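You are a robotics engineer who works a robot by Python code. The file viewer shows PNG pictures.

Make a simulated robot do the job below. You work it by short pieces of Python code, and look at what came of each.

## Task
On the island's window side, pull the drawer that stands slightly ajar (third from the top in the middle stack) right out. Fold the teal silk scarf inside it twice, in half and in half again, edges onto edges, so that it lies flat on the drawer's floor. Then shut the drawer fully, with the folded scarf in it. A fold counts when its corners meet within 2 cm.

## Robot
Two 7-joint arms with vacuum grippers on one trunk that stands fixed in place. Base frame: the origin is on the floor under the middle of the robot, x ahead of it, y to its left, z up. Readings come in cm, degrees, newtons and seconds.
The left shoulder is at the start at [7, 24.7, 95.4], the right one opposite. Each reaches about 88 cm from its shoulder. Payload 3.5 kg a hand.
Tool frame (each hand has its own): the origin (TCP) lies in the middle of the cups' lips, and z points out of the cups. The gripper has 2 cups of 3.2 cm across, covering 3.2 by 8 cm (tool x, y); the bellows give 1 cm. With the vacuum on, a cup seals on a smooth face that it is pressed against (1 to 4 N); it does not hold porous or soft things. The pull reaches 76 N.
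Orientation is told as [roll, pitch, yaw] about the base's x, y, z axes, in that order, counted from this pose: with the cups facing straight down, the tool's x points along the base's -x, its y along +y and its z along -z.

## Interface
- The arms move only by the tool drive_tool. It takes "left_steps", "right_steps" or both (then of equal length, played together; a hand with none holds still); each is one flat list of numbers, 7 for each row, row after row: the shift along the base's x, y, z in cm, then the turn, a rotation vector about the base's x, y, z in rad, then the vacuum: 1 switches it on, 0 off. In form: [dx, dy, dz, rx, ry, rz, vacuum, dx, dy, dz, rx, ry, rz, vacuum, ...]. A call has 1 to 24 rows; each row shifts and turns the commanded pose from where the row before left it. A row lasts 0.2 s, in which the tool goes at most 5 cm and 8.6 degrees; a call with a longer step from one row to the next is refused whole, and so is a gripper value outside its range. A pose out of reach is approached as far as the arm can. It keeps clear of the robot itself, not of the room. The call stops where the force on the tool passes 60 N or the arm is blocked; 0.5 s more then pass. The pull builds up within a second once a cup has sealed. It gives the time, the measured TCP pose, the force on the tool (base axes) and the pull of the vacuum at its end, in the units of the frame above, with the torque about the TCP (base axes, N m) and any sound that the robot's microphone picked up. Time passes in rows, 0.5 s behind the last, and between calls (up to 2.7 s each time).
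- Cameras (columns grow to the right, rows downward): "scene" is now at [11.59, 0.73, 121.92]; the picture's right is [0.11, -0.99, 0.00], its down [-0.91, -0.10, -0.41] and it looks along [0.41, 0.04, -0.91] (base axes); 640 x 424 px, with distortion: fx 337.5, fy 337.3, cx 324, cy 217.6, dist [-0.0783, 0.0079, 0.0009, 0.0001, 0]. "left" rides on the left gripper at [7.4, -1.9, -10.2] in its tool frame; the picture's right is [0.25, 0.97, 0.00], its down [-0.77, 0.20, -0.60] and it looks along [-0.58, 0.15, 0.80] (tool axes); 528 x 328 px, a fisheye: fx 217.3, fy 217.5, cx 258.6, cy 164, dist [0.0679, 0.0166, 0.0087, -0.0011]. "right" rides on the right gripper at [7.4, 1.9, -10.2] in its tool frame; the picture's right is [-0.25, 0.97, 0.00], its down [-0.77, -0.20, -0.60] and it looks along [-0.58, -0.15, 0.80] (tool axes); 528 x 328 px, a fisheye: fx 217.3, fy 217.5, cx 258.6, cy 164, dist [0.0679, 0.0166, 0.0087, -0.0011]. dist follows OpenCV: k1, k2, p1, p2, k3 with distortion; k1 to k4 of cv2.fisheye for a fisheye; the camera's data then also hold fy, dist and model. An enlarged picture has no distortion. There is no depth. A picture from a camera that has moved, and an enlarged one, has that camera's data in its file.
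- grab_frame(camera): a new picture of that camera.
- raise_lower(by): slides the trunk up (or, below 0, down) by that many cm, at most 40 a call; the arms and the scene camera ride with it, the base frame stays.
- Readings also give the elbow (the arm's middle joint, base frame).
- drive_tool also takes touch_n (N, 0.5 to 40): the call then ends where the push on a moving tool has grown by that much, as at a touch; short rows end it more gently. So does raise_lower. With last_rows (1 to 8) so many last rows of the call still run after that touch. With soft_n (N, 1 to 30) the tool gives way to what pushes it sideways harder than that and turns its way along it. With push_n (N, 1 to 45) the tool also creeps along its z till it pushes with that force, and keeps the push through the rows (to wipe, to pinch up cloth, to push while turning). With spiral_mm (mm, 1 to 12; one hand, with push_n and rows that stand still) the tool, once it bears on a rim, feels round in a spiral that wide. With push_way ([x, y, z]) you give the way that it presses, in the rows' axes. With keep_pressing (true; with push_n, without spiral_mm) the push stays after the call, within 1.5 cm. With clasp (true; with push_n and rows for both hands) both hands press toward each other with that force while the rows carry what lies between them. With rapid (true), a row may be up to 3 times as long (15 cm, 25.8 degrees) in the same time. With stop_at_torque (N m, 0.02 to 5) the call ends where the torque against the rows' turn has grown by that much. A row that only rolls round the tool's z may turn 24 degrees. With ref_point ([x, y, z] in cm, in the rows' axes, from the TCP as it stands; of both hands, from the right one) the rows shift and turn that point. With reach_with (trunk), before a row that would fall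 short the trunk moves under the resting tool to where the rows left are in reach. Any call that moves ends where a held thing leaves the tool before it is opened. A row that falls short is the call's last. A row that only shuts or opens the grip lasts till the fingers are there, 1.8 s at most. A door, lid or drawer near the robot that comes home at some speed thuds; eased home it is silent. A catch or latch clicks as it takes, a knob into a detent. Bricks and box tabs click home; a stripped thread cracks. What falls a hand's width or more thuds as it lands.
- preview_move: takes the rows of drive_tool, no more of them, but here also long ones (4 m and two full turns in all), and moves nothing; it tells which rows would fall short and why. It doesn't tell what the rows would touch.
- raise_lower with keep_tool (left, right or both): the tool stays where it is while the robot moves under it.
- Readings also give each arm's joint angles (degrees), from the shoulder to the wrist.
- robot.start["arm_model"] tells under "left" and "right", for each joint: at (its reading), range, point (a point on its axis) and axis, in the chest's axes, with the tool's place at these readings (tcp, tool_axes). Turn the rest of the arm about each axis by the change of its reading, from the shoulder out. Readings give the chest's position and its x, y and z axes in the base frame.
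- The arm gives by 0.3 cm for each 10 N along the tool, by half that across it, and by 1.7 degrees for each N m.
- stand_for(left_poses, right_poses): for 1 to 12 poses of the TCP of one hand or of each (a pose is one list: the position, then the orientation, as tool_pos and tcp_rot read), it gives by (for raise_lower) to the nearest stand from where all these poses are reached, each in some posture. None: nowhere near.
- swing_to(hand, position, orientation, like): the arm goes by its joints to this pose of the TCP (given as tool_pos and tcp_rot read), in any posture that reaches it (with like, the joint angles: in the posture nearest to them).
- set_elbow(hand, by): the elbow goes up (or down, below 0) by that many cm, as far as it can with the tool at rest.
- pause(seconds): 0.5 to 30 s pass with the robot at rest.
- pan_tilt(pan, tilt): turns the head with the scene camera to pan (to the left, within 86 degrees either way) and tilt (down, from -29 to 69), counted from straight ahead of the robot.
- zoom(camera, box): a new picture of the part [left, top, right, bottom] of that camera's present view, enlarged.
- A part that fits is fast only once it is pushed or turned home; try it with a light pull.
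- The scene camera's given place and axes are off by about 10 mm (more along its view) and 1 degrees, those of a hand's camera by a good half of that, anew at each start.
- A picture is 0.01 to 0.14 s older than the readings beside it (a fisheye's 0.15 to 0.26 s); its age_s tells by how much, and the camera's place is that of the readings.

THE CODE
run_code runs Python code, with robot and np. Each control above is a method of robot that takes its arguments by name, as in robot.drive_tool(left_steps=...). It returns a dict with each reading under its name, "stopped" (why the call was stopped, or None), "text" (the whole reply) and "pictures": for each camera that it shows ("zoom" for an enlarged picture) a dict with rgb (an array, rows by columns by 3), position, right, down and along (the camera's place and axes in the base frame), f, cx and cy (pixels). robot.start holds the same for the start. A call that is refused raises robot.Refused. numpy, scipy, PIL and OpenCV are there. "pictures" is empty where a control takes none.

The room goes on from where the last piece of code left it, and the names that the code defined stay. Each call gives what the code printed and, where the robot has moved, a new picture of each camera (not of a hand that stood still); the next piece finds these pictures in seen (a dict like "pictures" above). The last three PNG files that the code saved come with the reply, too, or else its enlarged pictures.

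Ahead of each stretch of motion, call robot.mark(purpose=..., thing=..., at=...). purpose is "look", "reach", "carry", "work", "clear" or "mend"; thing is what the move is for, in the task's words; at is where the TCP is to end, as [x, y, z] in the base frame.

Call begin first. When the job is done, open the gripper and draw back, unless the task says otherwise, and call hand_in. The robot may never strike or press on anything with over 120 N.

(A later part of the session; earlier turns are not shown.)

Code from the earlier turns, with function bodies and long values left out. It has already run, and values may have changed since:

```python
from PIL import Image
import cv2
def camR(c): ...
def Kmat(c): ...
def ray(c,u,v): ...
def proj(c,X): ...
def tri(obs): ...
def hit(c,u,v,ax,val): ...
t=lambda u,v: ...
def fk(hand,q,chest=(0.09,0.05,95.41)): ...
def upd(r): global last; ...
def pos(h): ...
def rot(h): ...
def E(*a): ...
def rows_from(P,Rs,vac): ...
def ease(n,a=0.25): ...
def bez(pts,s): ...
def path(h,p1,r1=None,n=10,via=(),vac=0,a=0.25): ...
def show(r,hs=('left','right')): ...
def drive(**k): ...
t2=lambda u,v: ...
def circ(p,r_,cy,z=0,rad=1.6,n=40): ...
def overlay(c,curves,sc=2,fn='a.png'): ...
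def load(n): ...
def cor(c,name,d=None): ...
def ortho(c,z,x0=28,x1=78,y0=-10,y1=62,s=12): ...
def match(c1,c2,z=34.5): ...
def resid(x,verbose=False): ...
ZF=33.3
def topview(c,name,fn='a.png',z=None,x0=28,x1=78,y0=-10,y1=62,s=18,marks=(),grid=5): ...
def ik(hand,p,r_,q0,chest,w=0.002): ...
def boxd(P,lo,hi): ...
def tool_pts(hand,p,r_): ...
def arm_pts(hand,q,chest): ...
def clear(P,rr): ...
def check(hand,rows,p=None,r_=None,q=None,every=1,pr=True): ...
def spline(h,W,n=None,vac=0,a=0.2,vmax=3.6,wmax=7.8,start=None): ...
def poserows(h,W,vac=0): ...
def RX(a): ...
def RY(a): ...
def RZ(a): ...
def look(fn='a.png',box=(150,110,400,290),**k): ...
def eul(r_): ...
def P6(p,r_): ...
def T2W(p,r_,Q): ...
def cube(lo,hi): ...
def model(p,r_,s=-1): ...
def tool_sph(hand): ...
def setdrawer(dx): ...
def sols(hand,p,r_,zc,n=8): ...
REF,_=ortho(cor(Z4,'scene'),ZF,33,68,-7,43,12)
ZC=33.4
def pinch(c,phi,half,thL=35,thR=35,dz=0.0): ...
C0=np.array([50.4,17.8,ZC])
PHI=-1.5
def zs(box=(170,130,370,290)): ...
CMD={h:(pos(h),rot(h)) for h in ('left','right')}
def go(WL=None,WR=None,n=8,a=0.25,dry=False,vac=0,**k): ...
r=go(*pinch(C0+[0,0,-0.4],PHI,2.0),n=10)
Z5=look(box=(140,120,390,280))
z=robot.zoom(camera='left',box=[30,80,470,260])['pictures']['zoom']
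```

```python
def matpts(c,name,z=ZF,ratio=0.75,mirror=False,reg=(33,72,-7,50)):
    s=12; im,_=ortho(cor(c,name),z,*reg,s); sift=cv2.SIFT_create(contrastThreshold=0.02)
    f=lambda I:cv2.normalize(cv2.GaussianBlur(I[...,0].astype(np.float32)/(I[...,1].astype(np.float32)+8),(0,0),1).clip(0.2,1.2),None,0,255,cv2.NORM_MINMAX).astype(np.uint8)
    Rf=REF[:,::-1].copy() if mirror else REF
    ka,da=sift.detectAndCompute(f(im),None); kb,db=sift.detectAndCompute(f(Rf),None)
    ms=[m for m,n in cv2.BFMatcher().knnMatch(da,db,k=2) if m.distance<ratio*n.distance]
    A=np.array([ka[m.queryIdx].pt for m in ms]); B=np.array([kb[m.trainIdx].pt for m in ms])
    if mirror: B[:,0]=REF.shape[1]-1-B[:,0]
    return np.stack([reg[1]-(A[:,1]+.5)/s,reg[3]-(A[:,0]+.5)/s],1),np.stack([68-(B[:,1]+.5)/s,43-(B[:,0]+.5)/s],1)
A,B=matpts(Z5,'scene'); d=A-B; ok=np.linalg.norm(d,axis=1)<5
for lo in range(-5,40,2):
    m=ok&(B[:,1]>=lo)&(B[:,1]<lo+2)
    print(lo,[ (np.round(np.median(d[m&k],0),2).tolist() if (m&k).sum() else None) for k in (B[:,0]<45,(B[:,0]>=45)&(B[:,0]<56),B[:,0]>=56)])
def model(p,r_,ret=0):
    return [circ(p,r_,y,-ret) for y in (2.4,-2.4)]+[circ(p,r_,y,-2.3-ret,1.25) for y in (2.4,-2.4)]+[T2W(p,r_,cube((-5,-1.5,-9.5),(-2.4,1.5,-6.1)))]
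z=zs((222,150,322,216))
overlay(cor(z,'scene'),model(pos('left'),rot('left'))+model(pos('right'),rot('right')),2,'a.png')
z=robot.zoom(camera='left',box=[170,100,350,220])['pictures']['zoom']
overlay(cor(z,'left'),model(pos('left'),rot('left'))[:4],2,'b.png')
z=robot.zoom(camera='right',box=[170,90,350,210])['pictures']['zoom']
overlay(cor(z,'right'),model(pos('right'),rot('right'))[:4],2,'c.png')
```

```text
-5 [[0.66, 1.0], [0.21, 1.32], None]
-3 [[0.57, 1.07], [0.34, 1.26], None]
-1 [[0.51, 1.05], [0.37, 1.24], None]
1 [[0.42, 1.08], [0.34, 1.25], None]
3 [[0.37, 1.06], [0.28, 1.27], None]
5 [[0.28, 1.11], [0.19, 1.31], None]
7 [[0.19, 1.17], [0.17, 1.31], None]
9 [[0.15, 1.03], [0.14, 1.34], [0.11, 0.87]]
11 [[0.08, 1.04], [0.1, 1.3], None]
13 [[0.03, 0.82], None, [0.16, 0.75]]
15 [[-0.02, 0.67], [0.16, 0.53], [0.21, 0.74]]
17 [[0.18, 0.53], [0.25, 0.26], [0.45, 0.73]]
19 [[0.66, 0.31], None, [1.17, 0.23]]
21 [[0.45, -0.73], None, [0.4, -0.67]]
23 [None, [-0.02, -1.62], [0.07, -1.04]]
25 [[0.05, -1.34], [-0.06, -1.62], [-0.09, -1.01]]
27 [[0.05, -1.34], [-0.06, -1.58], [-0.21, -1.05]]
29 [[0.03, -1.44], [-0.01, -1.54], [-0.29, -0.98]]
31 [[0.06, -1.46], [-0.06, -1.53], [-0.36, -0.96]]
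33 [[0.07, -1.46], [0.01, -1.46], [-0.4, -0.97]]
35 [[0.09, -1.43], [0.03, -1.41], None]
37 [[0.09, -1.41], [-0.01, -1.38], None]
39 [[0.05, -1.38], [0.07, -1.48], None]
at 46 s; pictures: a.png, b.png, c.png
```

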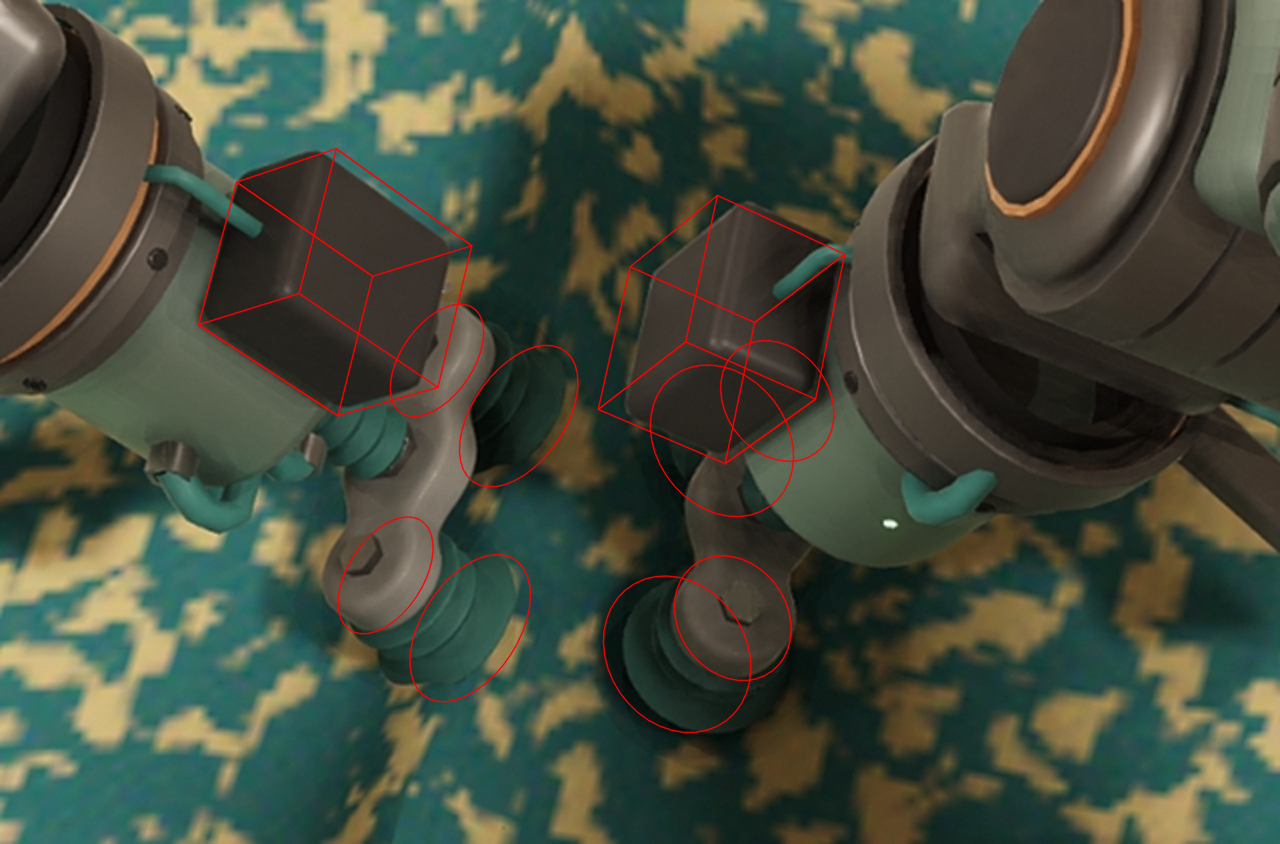

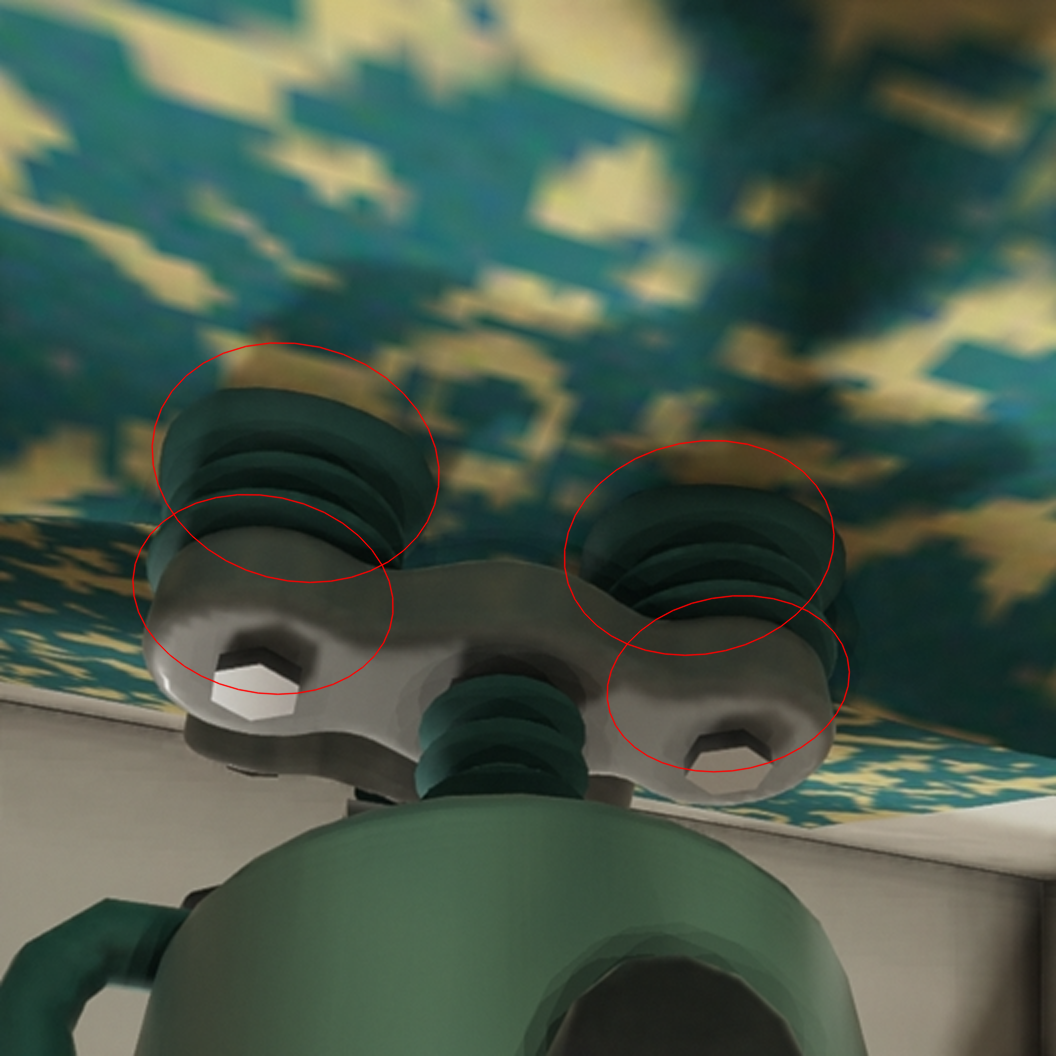

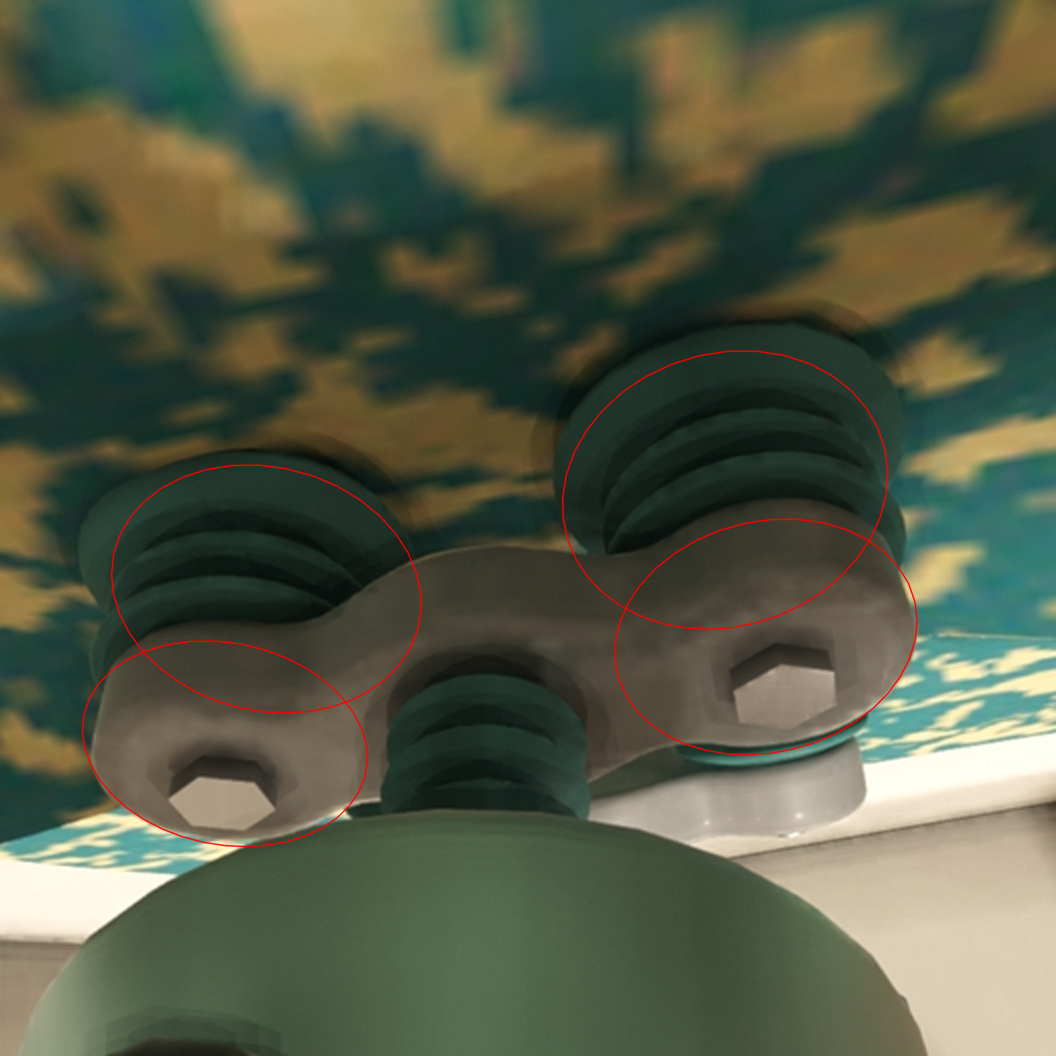

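```python
robot.mark(purpose='mend',thing='the teal silk scarf: take a wider hold for a higher ridge',at=[50.4,17.8,35.3])
a1=pinch(C0+[0,0,1.2],PHI,3.4); a2=pinch(C0+[0,0,1.0],PHI,7.2)
r=go([a1[0],a2[0]],[a1[1],a2[1]],n=7)
def disp(Z,xs=((0,45),(45,56),(56,99)),step=3,maxd=12):
    A,B=matpts(Z,'scene'); d=A-B; ok=np.linalg.norm(d,axis=1)<maxd
    for lo in range(-5,40,step):
        m=ok&(B[:,1]>=lo)&(B[:,1]<lo+step)
        print(lo,[ (np.round(np.median(d[m&(B[:,0]>=a)&(B[:,0]<b)],0),2).tolist() if (m&(B[:,0]>=a)&(B[:,0]<b)).sum() else None) for a,b in xs])
Z6=look(box=(140,120,390,280)); disp(Z6)
```

```text
t 48.0 stopped None chest [0.03, 0.03, 80.46] []
  left [50.38, 25.03, 35.23] [-0.2, -35.3, -91.3] F [0.0, 1.5, 1.2] T [-0.01, -0.04, 0.01] pull 0.1 q [74.1, 49.5, 69.1, 86.0, 35.9, -20.9, -142.8] el [31.36, 50.13, 72.51]
  right [50.26, 10.58, 35.19] [-0.2, -34.6, 88.5] F [0.4, 0.0, -0.3] T [0.02, 0.02, -0.01] pull 0.0 q [86.9, -3.3, 39.9, 77.9, 5.3, -6.7, -88.9] el [42.51, -20.72, 76.09]
-5 [[0.35, 0.82], [0.31, 0.97], None]
-2 [[0.3, 0.86], [0.23, 0.98], None]
1 [[0.22, 0.83], [0.17, 0.97], None]
4 [[0.12, 0.84], [0.13, 0.93], [0.19, 0.88]]
7 [[0.06, 0.8], [0.11, 0.88], [0.17, 0.81]]
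10 [[0.02, 0.71], [0.12, 0.79], [0.16, 0.76]]
13 [[0.02, 0.62], [0.16, 0.66], [0.15, 0.67]]
16 [[0.18, 0.65], [0.29, 0.57], [0.34, 0.73]]
19 [[0.85, 0.39], None, [1.28, 0.33]]
22 [None, [-0.0, -1.56], [0.03, -1.1]]
25 [[0.01, -1.36], [-0.08, -1.59], [-0.1, -1.12]]
28 [[-0.03, -1.47], [-0.06, -1.54], [-0.26, -1.05]]
31 [[-0.0, -1.49], [-0.05, -1.54], [-0.35, -1.04]]
34 [[0.0, -1.49], [-0.04, -1.46], [-0.47, -1.06]]
37 [[0.0, -1.47], [-0.11, -1.42], [-0.5, -1.01]]
at 48 s; pictures: scene, right, left, a.png
```

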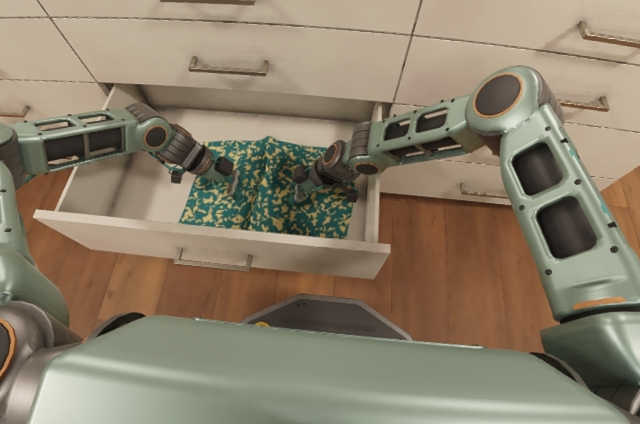

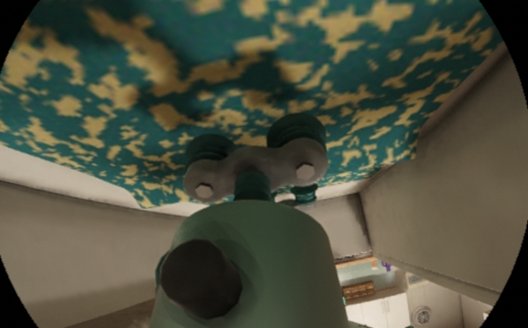

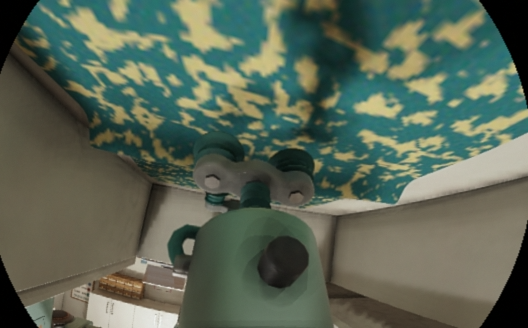

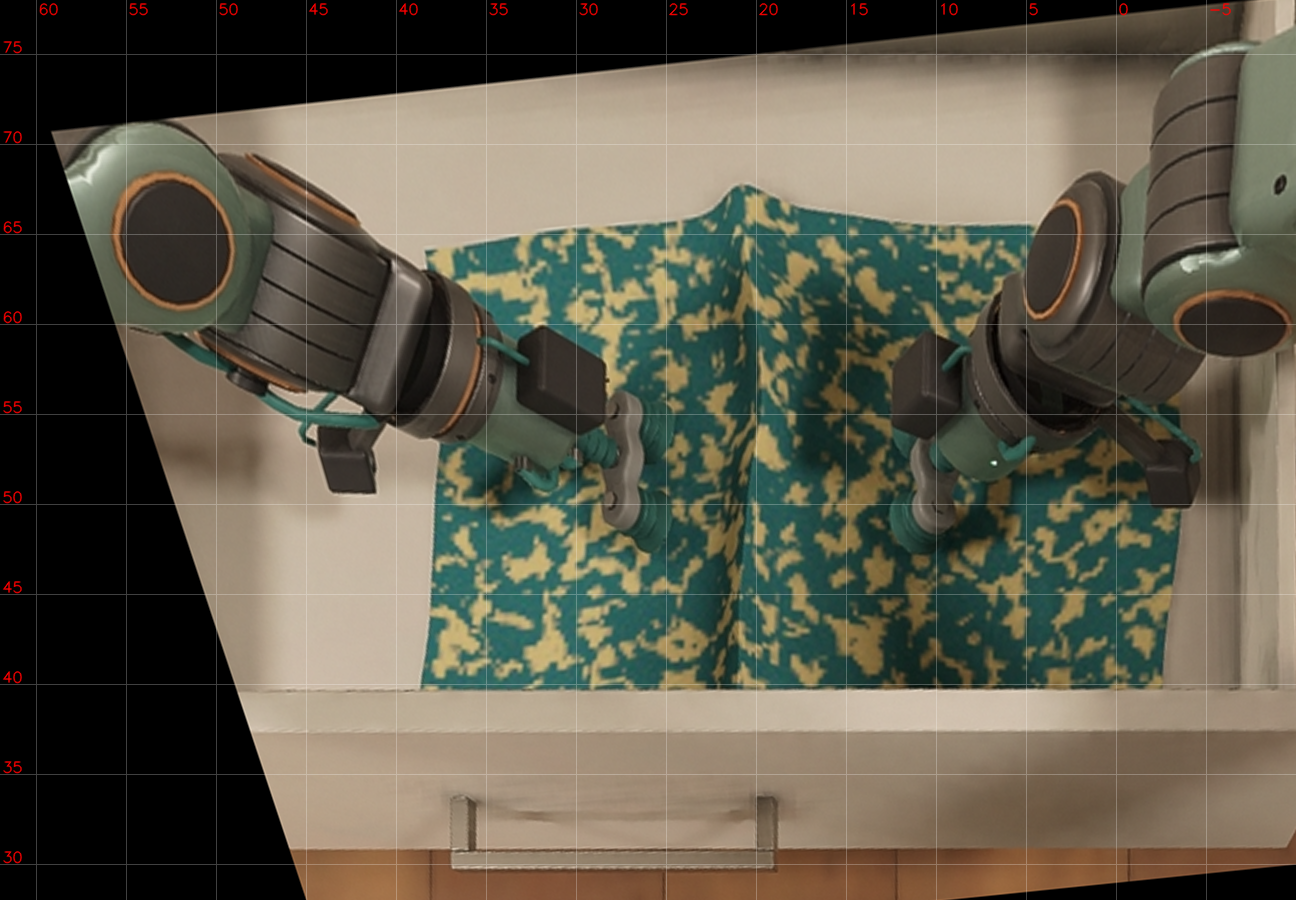

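```python
C1=np.array([50.4,19.8,ZC])
robot.mark(purpose='work',thing='the teal silk scarf: pinch the ridge between both hands',at=[50.4,19.8,34.2])
a1=pinch(C1+[0,0,0.7],PHI,4.1); a2=pinch(C1+[0,0,-0.4],PHI,3.6); a3=pinch(C1+[0,0,-0.4],PHI,1.7); a4=pinch(C1+[0,0,-0.2],PHI,0.9)
r=go([a1[0],a2[0]],[a1[1],a2[1]],n=7)
r=go([a3[0],a4[0]],[a3[1],a4[1]],n=12)
Z7=look(box=(140,120,390,280)); disp(Z7)
z=zs((212,150,312,216)); Image.fromarray(z['rgb']).resize((1280,844),Image.LANCZOS).save('b.png')
```

```text
t 49.7 stopped None chest [-0.0, 0.02, 80.47] []
  left [50.13, 23.38, 33.95] [-0.2, -35.2, -91.3] F [1.1, -1.6, 1.9] T [-0.01, -0.02, 0.03] pull 0.0 q [72.7, 47.3, 68.7, 85.0, 34.2, -19.8, -141.9] el [31.82, 49.01, 71.75]
  right [50.17, 16.19, 33.85] [-0.2, -34.6, 88.5] F [0.0, 0.1, 3.3] T [-0.06, -0.03, -0.01] pull 0.0 q [83.0, -11.2, 40.3, 67.6, 6.9, -9.3, -86.1] el [41.13, -15.92, 73.8]
t 52.5 stopped None chest [0.13, -0.0, 80.44] []
  left [50.23, 20.81, 34.29] [-0.3, -35.2, -91.0] F [-0.3, 4.0, 0.0] T [-0.05, -0.04, -0.01] pull 0.0 q [72.4, 45.7, 70.3, 87.0, 34.8, -17.0, -139.6] el [32.51, 48.31, 71.19]
  right [50.26, 18.51, 34.0] [-0.2, -34.6, 88.4] F [0.3, -4.5, -0.4] T [0.06, 0.03, 0.01] pull 0.1 q [82.3, -14.5, 40.8, 63.5, 8.1, -10.8, -84.5] el [40.55, -13.95, 73.51]
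-5 [[0.5, 2.48], [0.35, 2.68], [0.13, 2.69]]
-2 [[0.44, 2.51], [0.36, 2.64], None]
1 [[0.35, 2.51], [0.34, 2.63], None]
4 [[0.27, 2.55], [0.27, 2.66], None]
7 [[0.23, 2.57], [0.26, 2.69], None]
10 [[0.19, 2.52], [0.23, 2.67], None]
13 [[0.19, 2.42], [0.17, 2.57], [-0.0, 2.52]]
16 [[0.2, 2.58], None, [0.68, 2.52]]
19 [None, None, None]
22 [None, None, None]
25 [[-0.18, -3.11], [-0.29, -3.23], [-0.2, -2.88]]
28 [[-0.23, -3.2], [-0.28, -3.26], [-0.29, -2.89]]
31 [[-0.23, -3.25], [-0.24, -3.28], [-0.36, -2.89]]
34 [[-0.24, -3.28], [-0.24, -3.22], [-0.43, -2.88]]
37 [[-0.25, -3.27], [-0.25, -3.24], None]
at 52 s; pictures: scene, right, left, a.png, b.png
```

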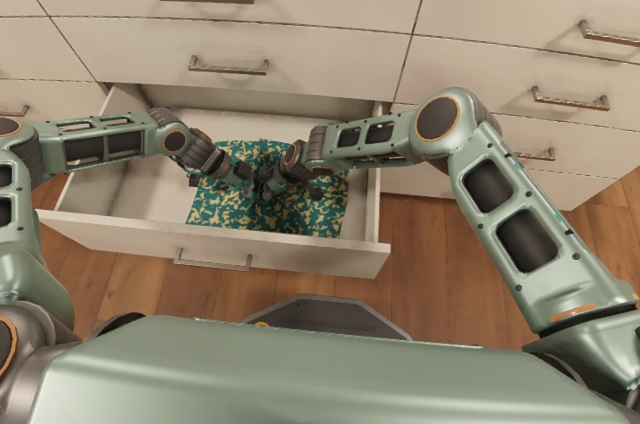

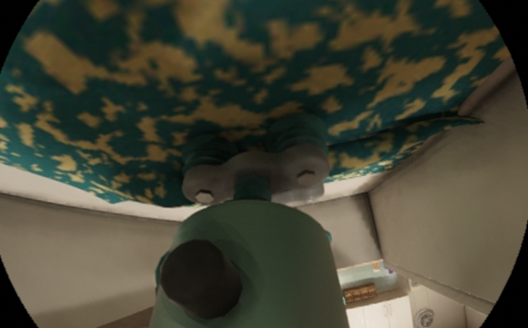

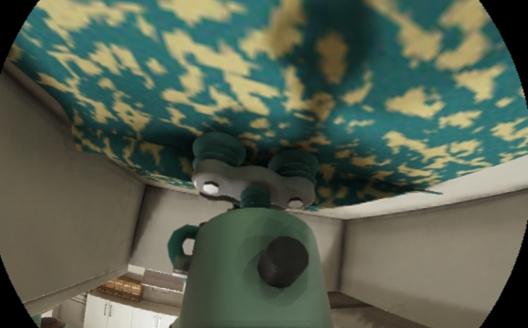

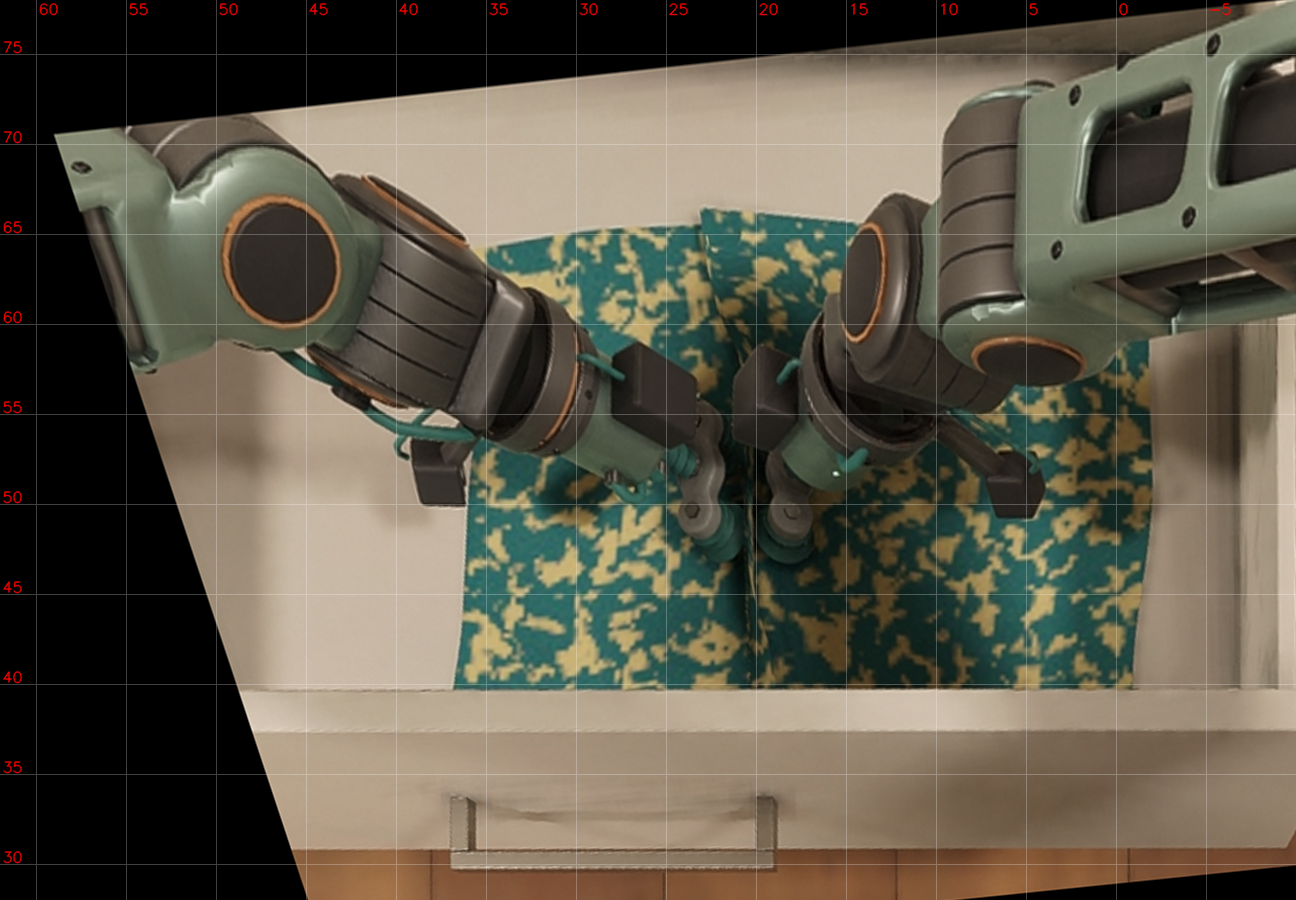

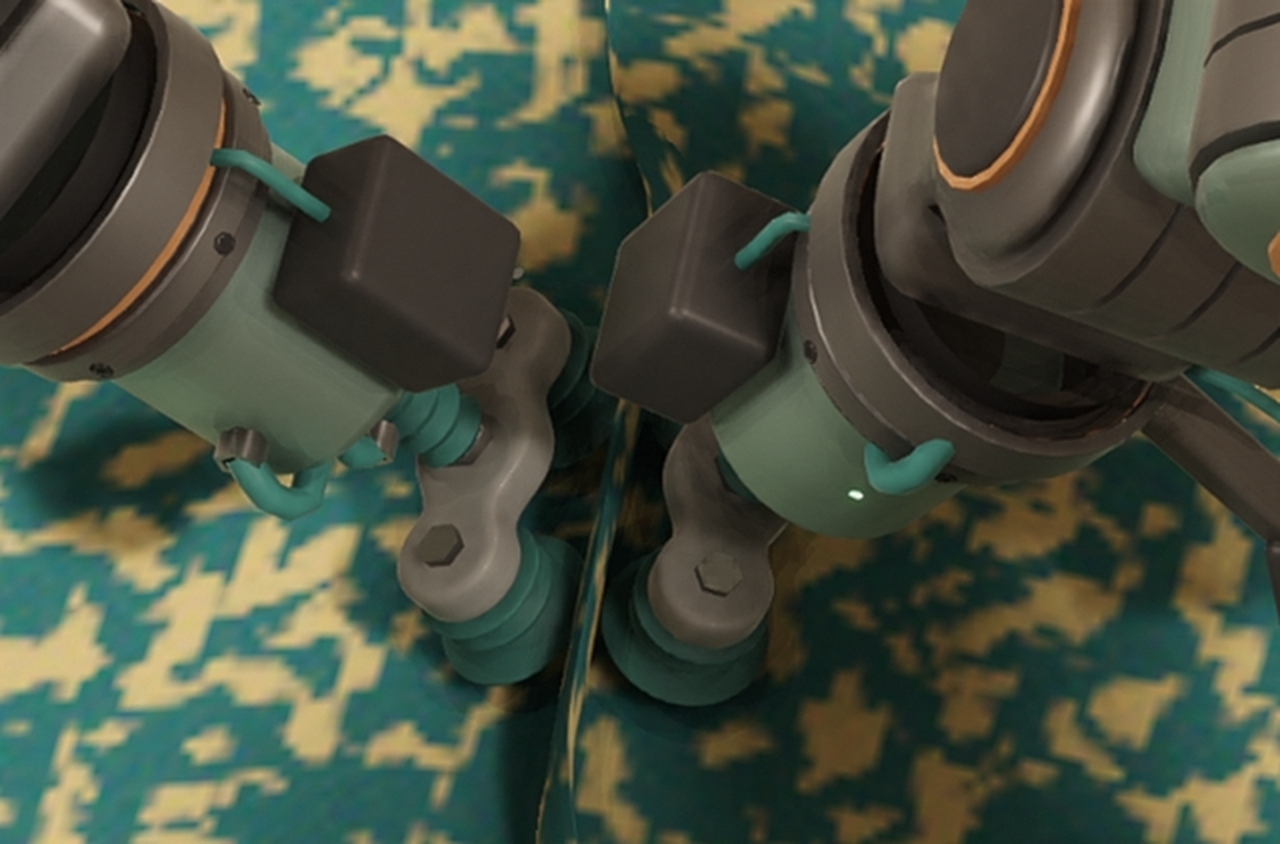

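```python
robot.mark(purpose='work',thing='the teal silk scarf: lift the pinched ridge',at=[50.4,19.8,40.3])
r=go(*pinch(C1+[0,0,6],PHI,0.9),n=10)
Z8=look(box=(140,120,390,280))
z=zs((180,130,350,242)); Image.fromarray(z['rgb']).resize((1280,844),Image.LANCZOS).save('b.png')
```

```text
t 54.7 stopped None chest [-0.02, 0.04, 80.49] []
  left [50.23, 20.79, 40.24] [-0.3, -35.3, -91.0] F [0.3, 5.0, -0.3] T [0.0, 0.01, -0.02] pull 0.1 q [78.3, 49.5, 72.3, 94.6, 40.0, -16.4, -135.6] el [31.64, 50.0, 74.55]
  right [50.36, 18.6, 40.32] [0.0, -34.6, 88.5] F [0.1, -3.6, -0.6] T [0.06, -0.03, -0.01] pull 0.1 q [90.4, -11.7, 45.5, 72.9, 11.6, -9.5, -82.2] el [41.7, -15.21, 78.42]
at 55 s; pictures: scene, right, left, a.png, b.png
```

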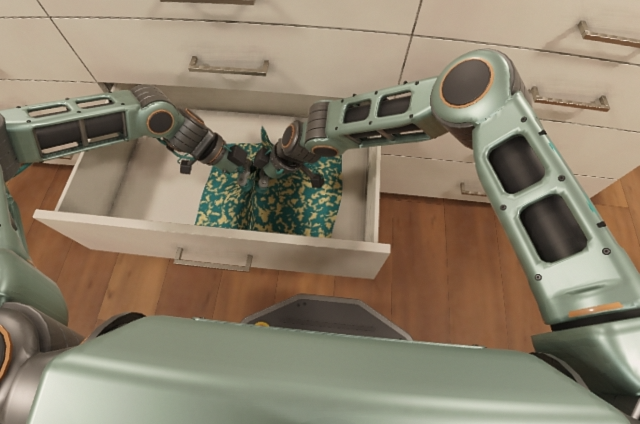

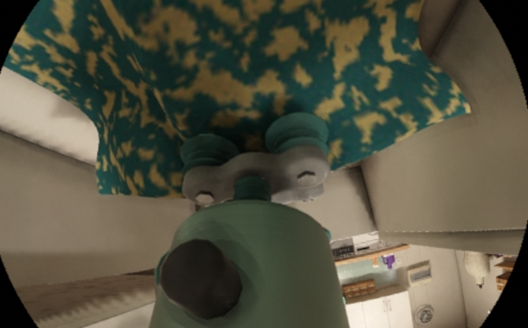

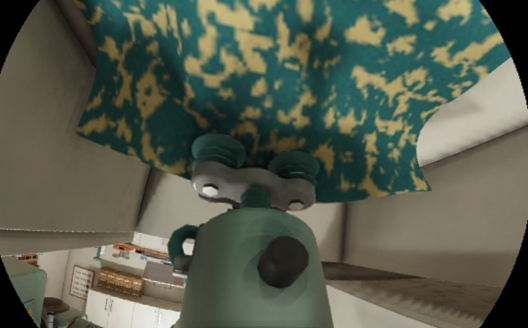

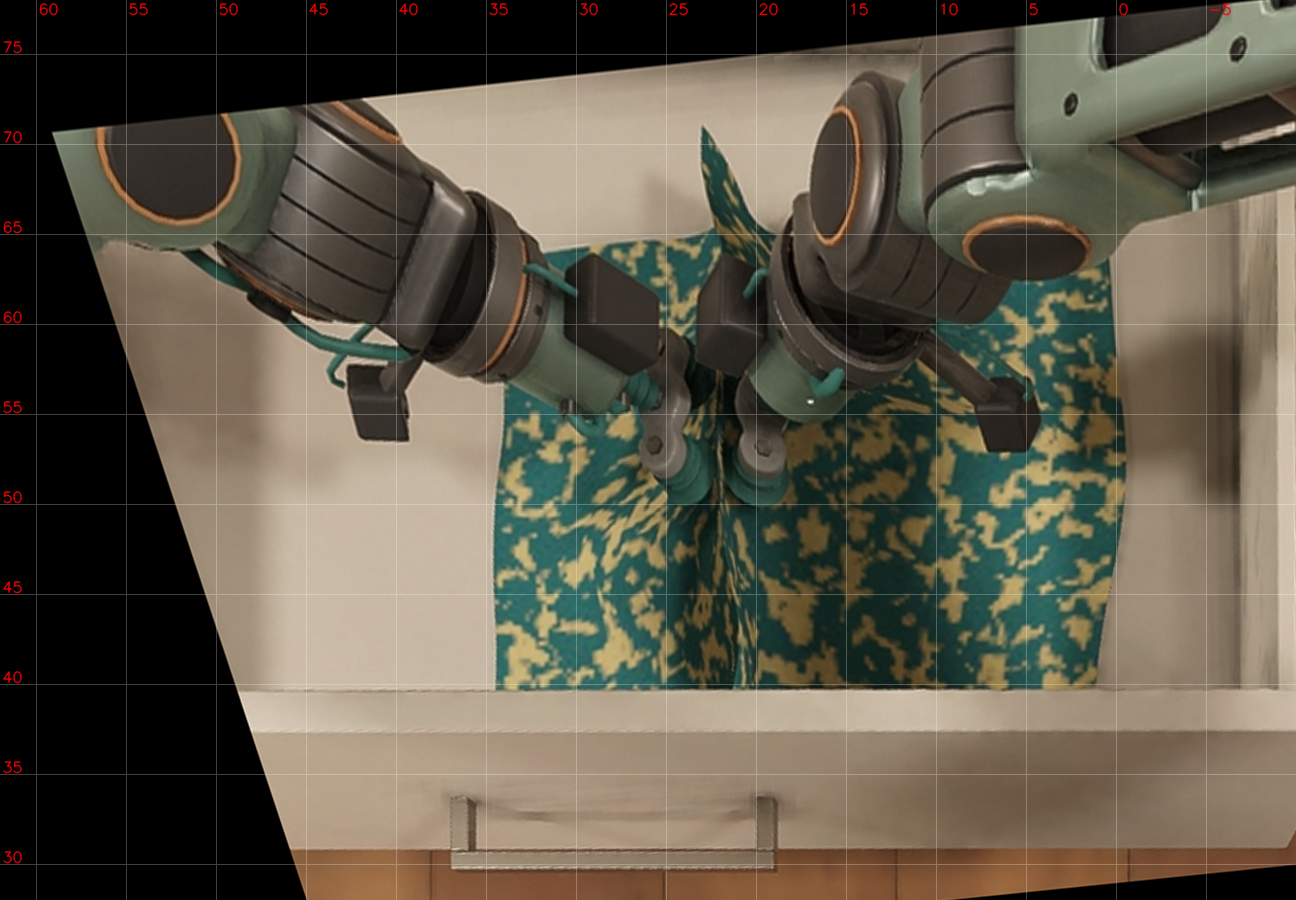

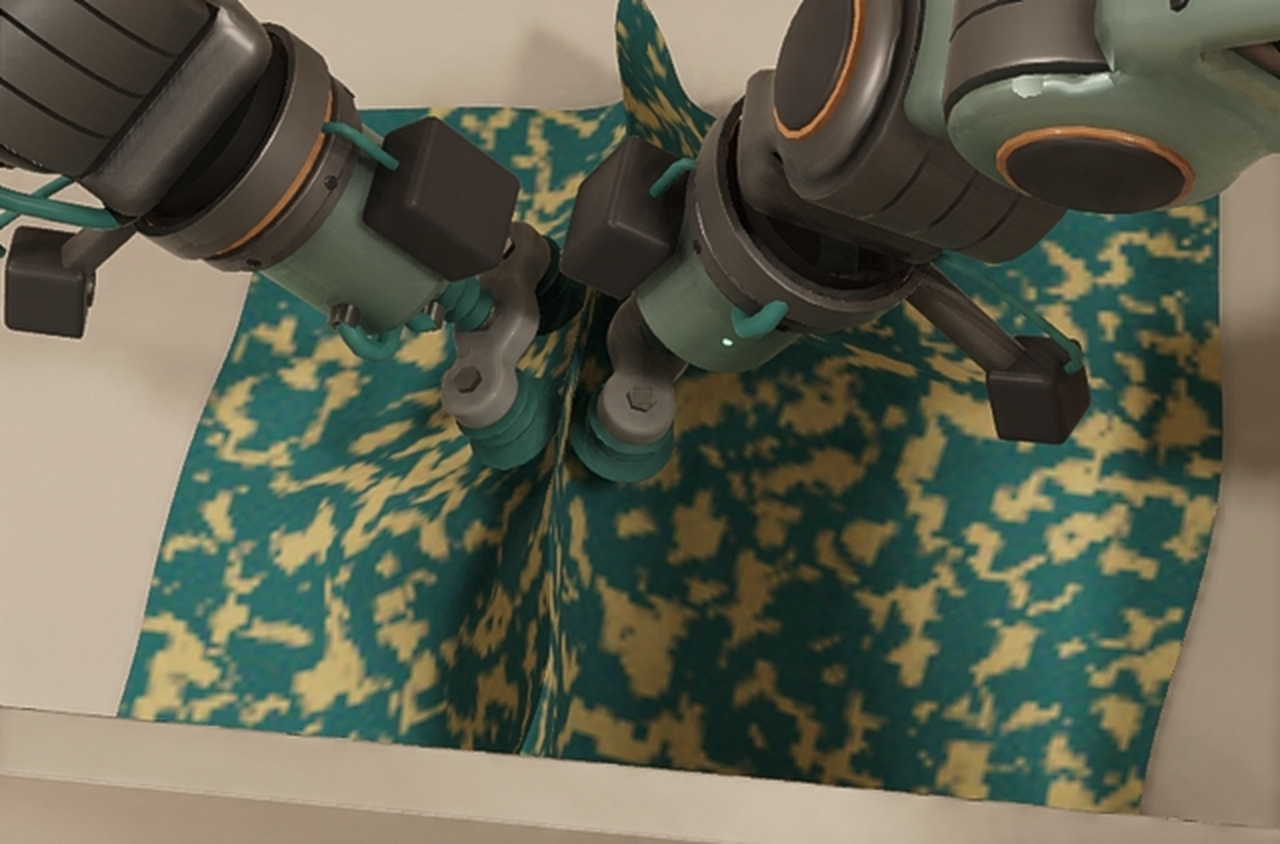

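```python
robot.mark(purpose='mend',thing='the teal silk scarf: lay the off-centre ridge back down',at=[50.4,19.8,35.5])
a1=pinch(C1+[0,0,1.6],PHI,0.9); a2=pinch(C1+[0,0,1.5],PHI,2.5); a3=pinch(C1+[0,0,1.8],PHI,7.0)
r=go([a1[0],a2[0],a3[0]],[a1[1],a2[1],a3[1]],n=14)
Z9=look(box=(140,120,390,280)); disp(Z9)
```

```text
t 58.3 stopped None chest [0.04, 0.1, 80.25] []
  left [50.37, 26.75, 36.17] [-0.3, -35.2, -91.2] F [0.1, 0.7, 0.3] T [0.03, 0.02, -0.03] pull 0.1 q [76.1, 51.4, 67.9, 86.1, 36.7, -22.9, -143.8] el [30.41, 50.68, 73.22]
  right [50.2, 12.72, 36.02] [-0.1, -34.7, 88.4] F [-0.7, 0.6, -0.4] T [-0.01, 0.0, 0.01] pull 0.1 q [88.1, -6.0, 40.1, 76.8, 5.8, -7.2, -86.2] el [42.31, -18.68, 76.83]
-5 [[0.86, 4.32], [0.83, 4.22], None]
-2 [[0.9, 4.34], [0.87, 4.21], None]
1 [[0.99, 4.39], [0.93, 4.27], None]
4 [[1.05, 4.38], [0.99, 4.26], [-0.01, 4.73]]
7 [[1.18, 4.37], [1.12, 4.26], [-0.22, 4.74]]
10 [[1.26, 4.3], [1.46, 4.03], [-0.32, 4.55]]
13 [None, [1.54, 3.66], [-0.4, 4.61]]
16 [None, [1.24, 3.44], None]
19 [[-1.19, -9.94], None, None]
22 [[1.07, -4.82], None, None]
25 [[-0.03, -5.05], [-0.44, -4.7], [-0.87, -4.76]]
28 [[-0.32, -5.08], [-0.72, -4.77], [-0.92, -4.76]]
31 [[-0.6, -5.08], [-0.64, -4.9], [-0.93, -4.77]]
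34 [[-0.8, -5.15], [-0.77, -4.84], [-0.86, -4.8]]
37 [[-1.0, -5.09], [-0.87, -4.81], [-0.84, -4.82]]
at 58 s; pictures: scene, right, left, a.png
```

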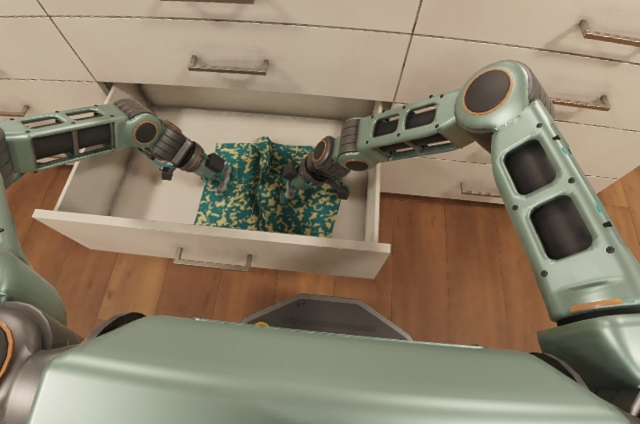

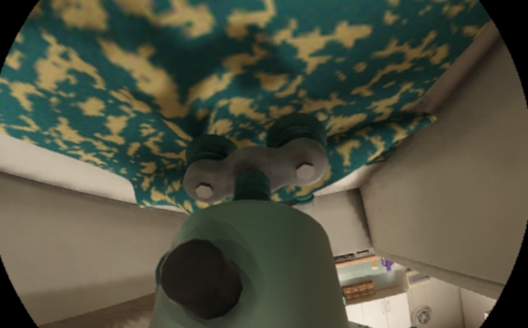

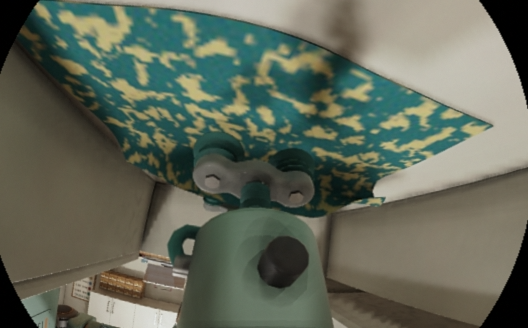

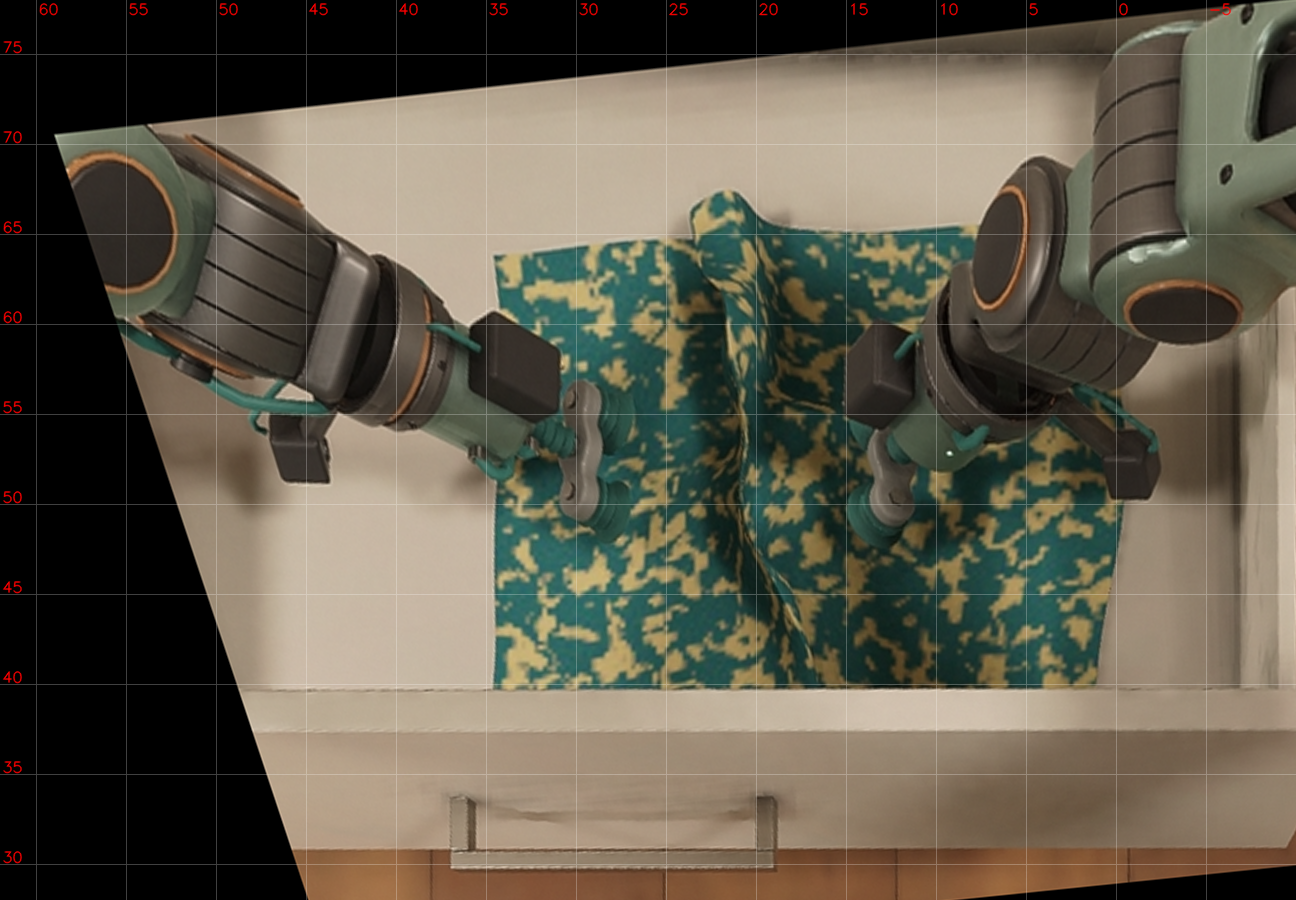

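```python
C2=np.array([50.4,17.4,ZC])
robot.mark(purpose='work',thing='the teal silk scarf: pinch the ridge on the centre line',at=[50.4,17.4,34.3])
r=go([pinch(C2+[0,0,0.4],PHI,6.0)[0]],[pinch(C2+[0,0,1.0],PHI,2.0)[1],pinch(C2+[0,0,-0.35],PHI,1.6)[1]],n=8)
r=go([pinch(C2+[0,0,0.35],PHI,1.9)[0]],None,n=10)
Z10=look(box=(140,120,390,280)); disp(Z10)
z=zs((212,140,332,220)); Image.fromarray(z['rgb']).resize((1280,844),Image.LANCZOS).save('b.png')
```

```text
t 60.2 stopped None chest [-0.01, 0.03, 80.59] []
  left [50.5, 23.33, 34.79] [-0.2, -35.1, -91.2] F [0.7, -0.8, 0.1] T [0.02, 0.0, -0.01] pull 0.1 q [72.8, 47.7, 70.3, 85.4, 35.8, -19.7, -142.1] el [31.74, 48.93, 71.81]
  right [50.4, 15.89, 33.99] [-0.1, -34.7, 88.5] F [0.9, 0.8, 1.7] T [-0.06, 0.0, 0.02] pull 0.0 q [82.9, -10.3, 41.3, 68.2, 7.6, -9.1, -87.1] el [41.18, -16.2, 73.98]
t 62.4 stopped None chest [-0.01, 0.03, 80.58] []
  left [50.31, 19.18, 34.71] [-0.3, -35.2, -91.2] F [0.5, -0.7, 0.4] T [0.0, 0.04, 0.0] pull 0.1 q [72.5, 44.2, 70.4, 87.4, 34.6, -15.9, -138.0] el [33.04, 47.62, 71.15]
-5 [[0.83, 4.32], [0.78, 4.27], None]
-2 [[0.84, 4.32], [0.82, 4.25], None]
1 [[0.91, 4.33], [0.79, 4.27], None]
4 [[0.98, 4.36], [0.79, 4.24], None]
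7 [[1.04, 4.37], [0.85, 4.24], [-0.06, 4.76]]
10 [None, None, [-0.09, 4.73]]
13 [[1.3, 5.22], None, None]
16 [None, None, None]
19 [[1.44, -3.75], None, None]
22 [[0.64, -5.5], [0.69, -5.07], [-0.02, -4.78]]
25 [[0.17, -5.59], [-0.24, -5.58], [-0.58, -4.87]]
28 [[-0.42, -5.9], [-0.5, -5.71], [-0.7, -4.86]]
31 [[-0.56, -5.91], [-0.63, -5.68], [-0.86, -4.85]]
34 [[-0.82, -5.98], [-0.8, -5.55], None]
37 [[-1.01, -5.86], [-1.01, -5.49], None]
at 63 s; pictures: scene, right, left, a.png, b.png
```

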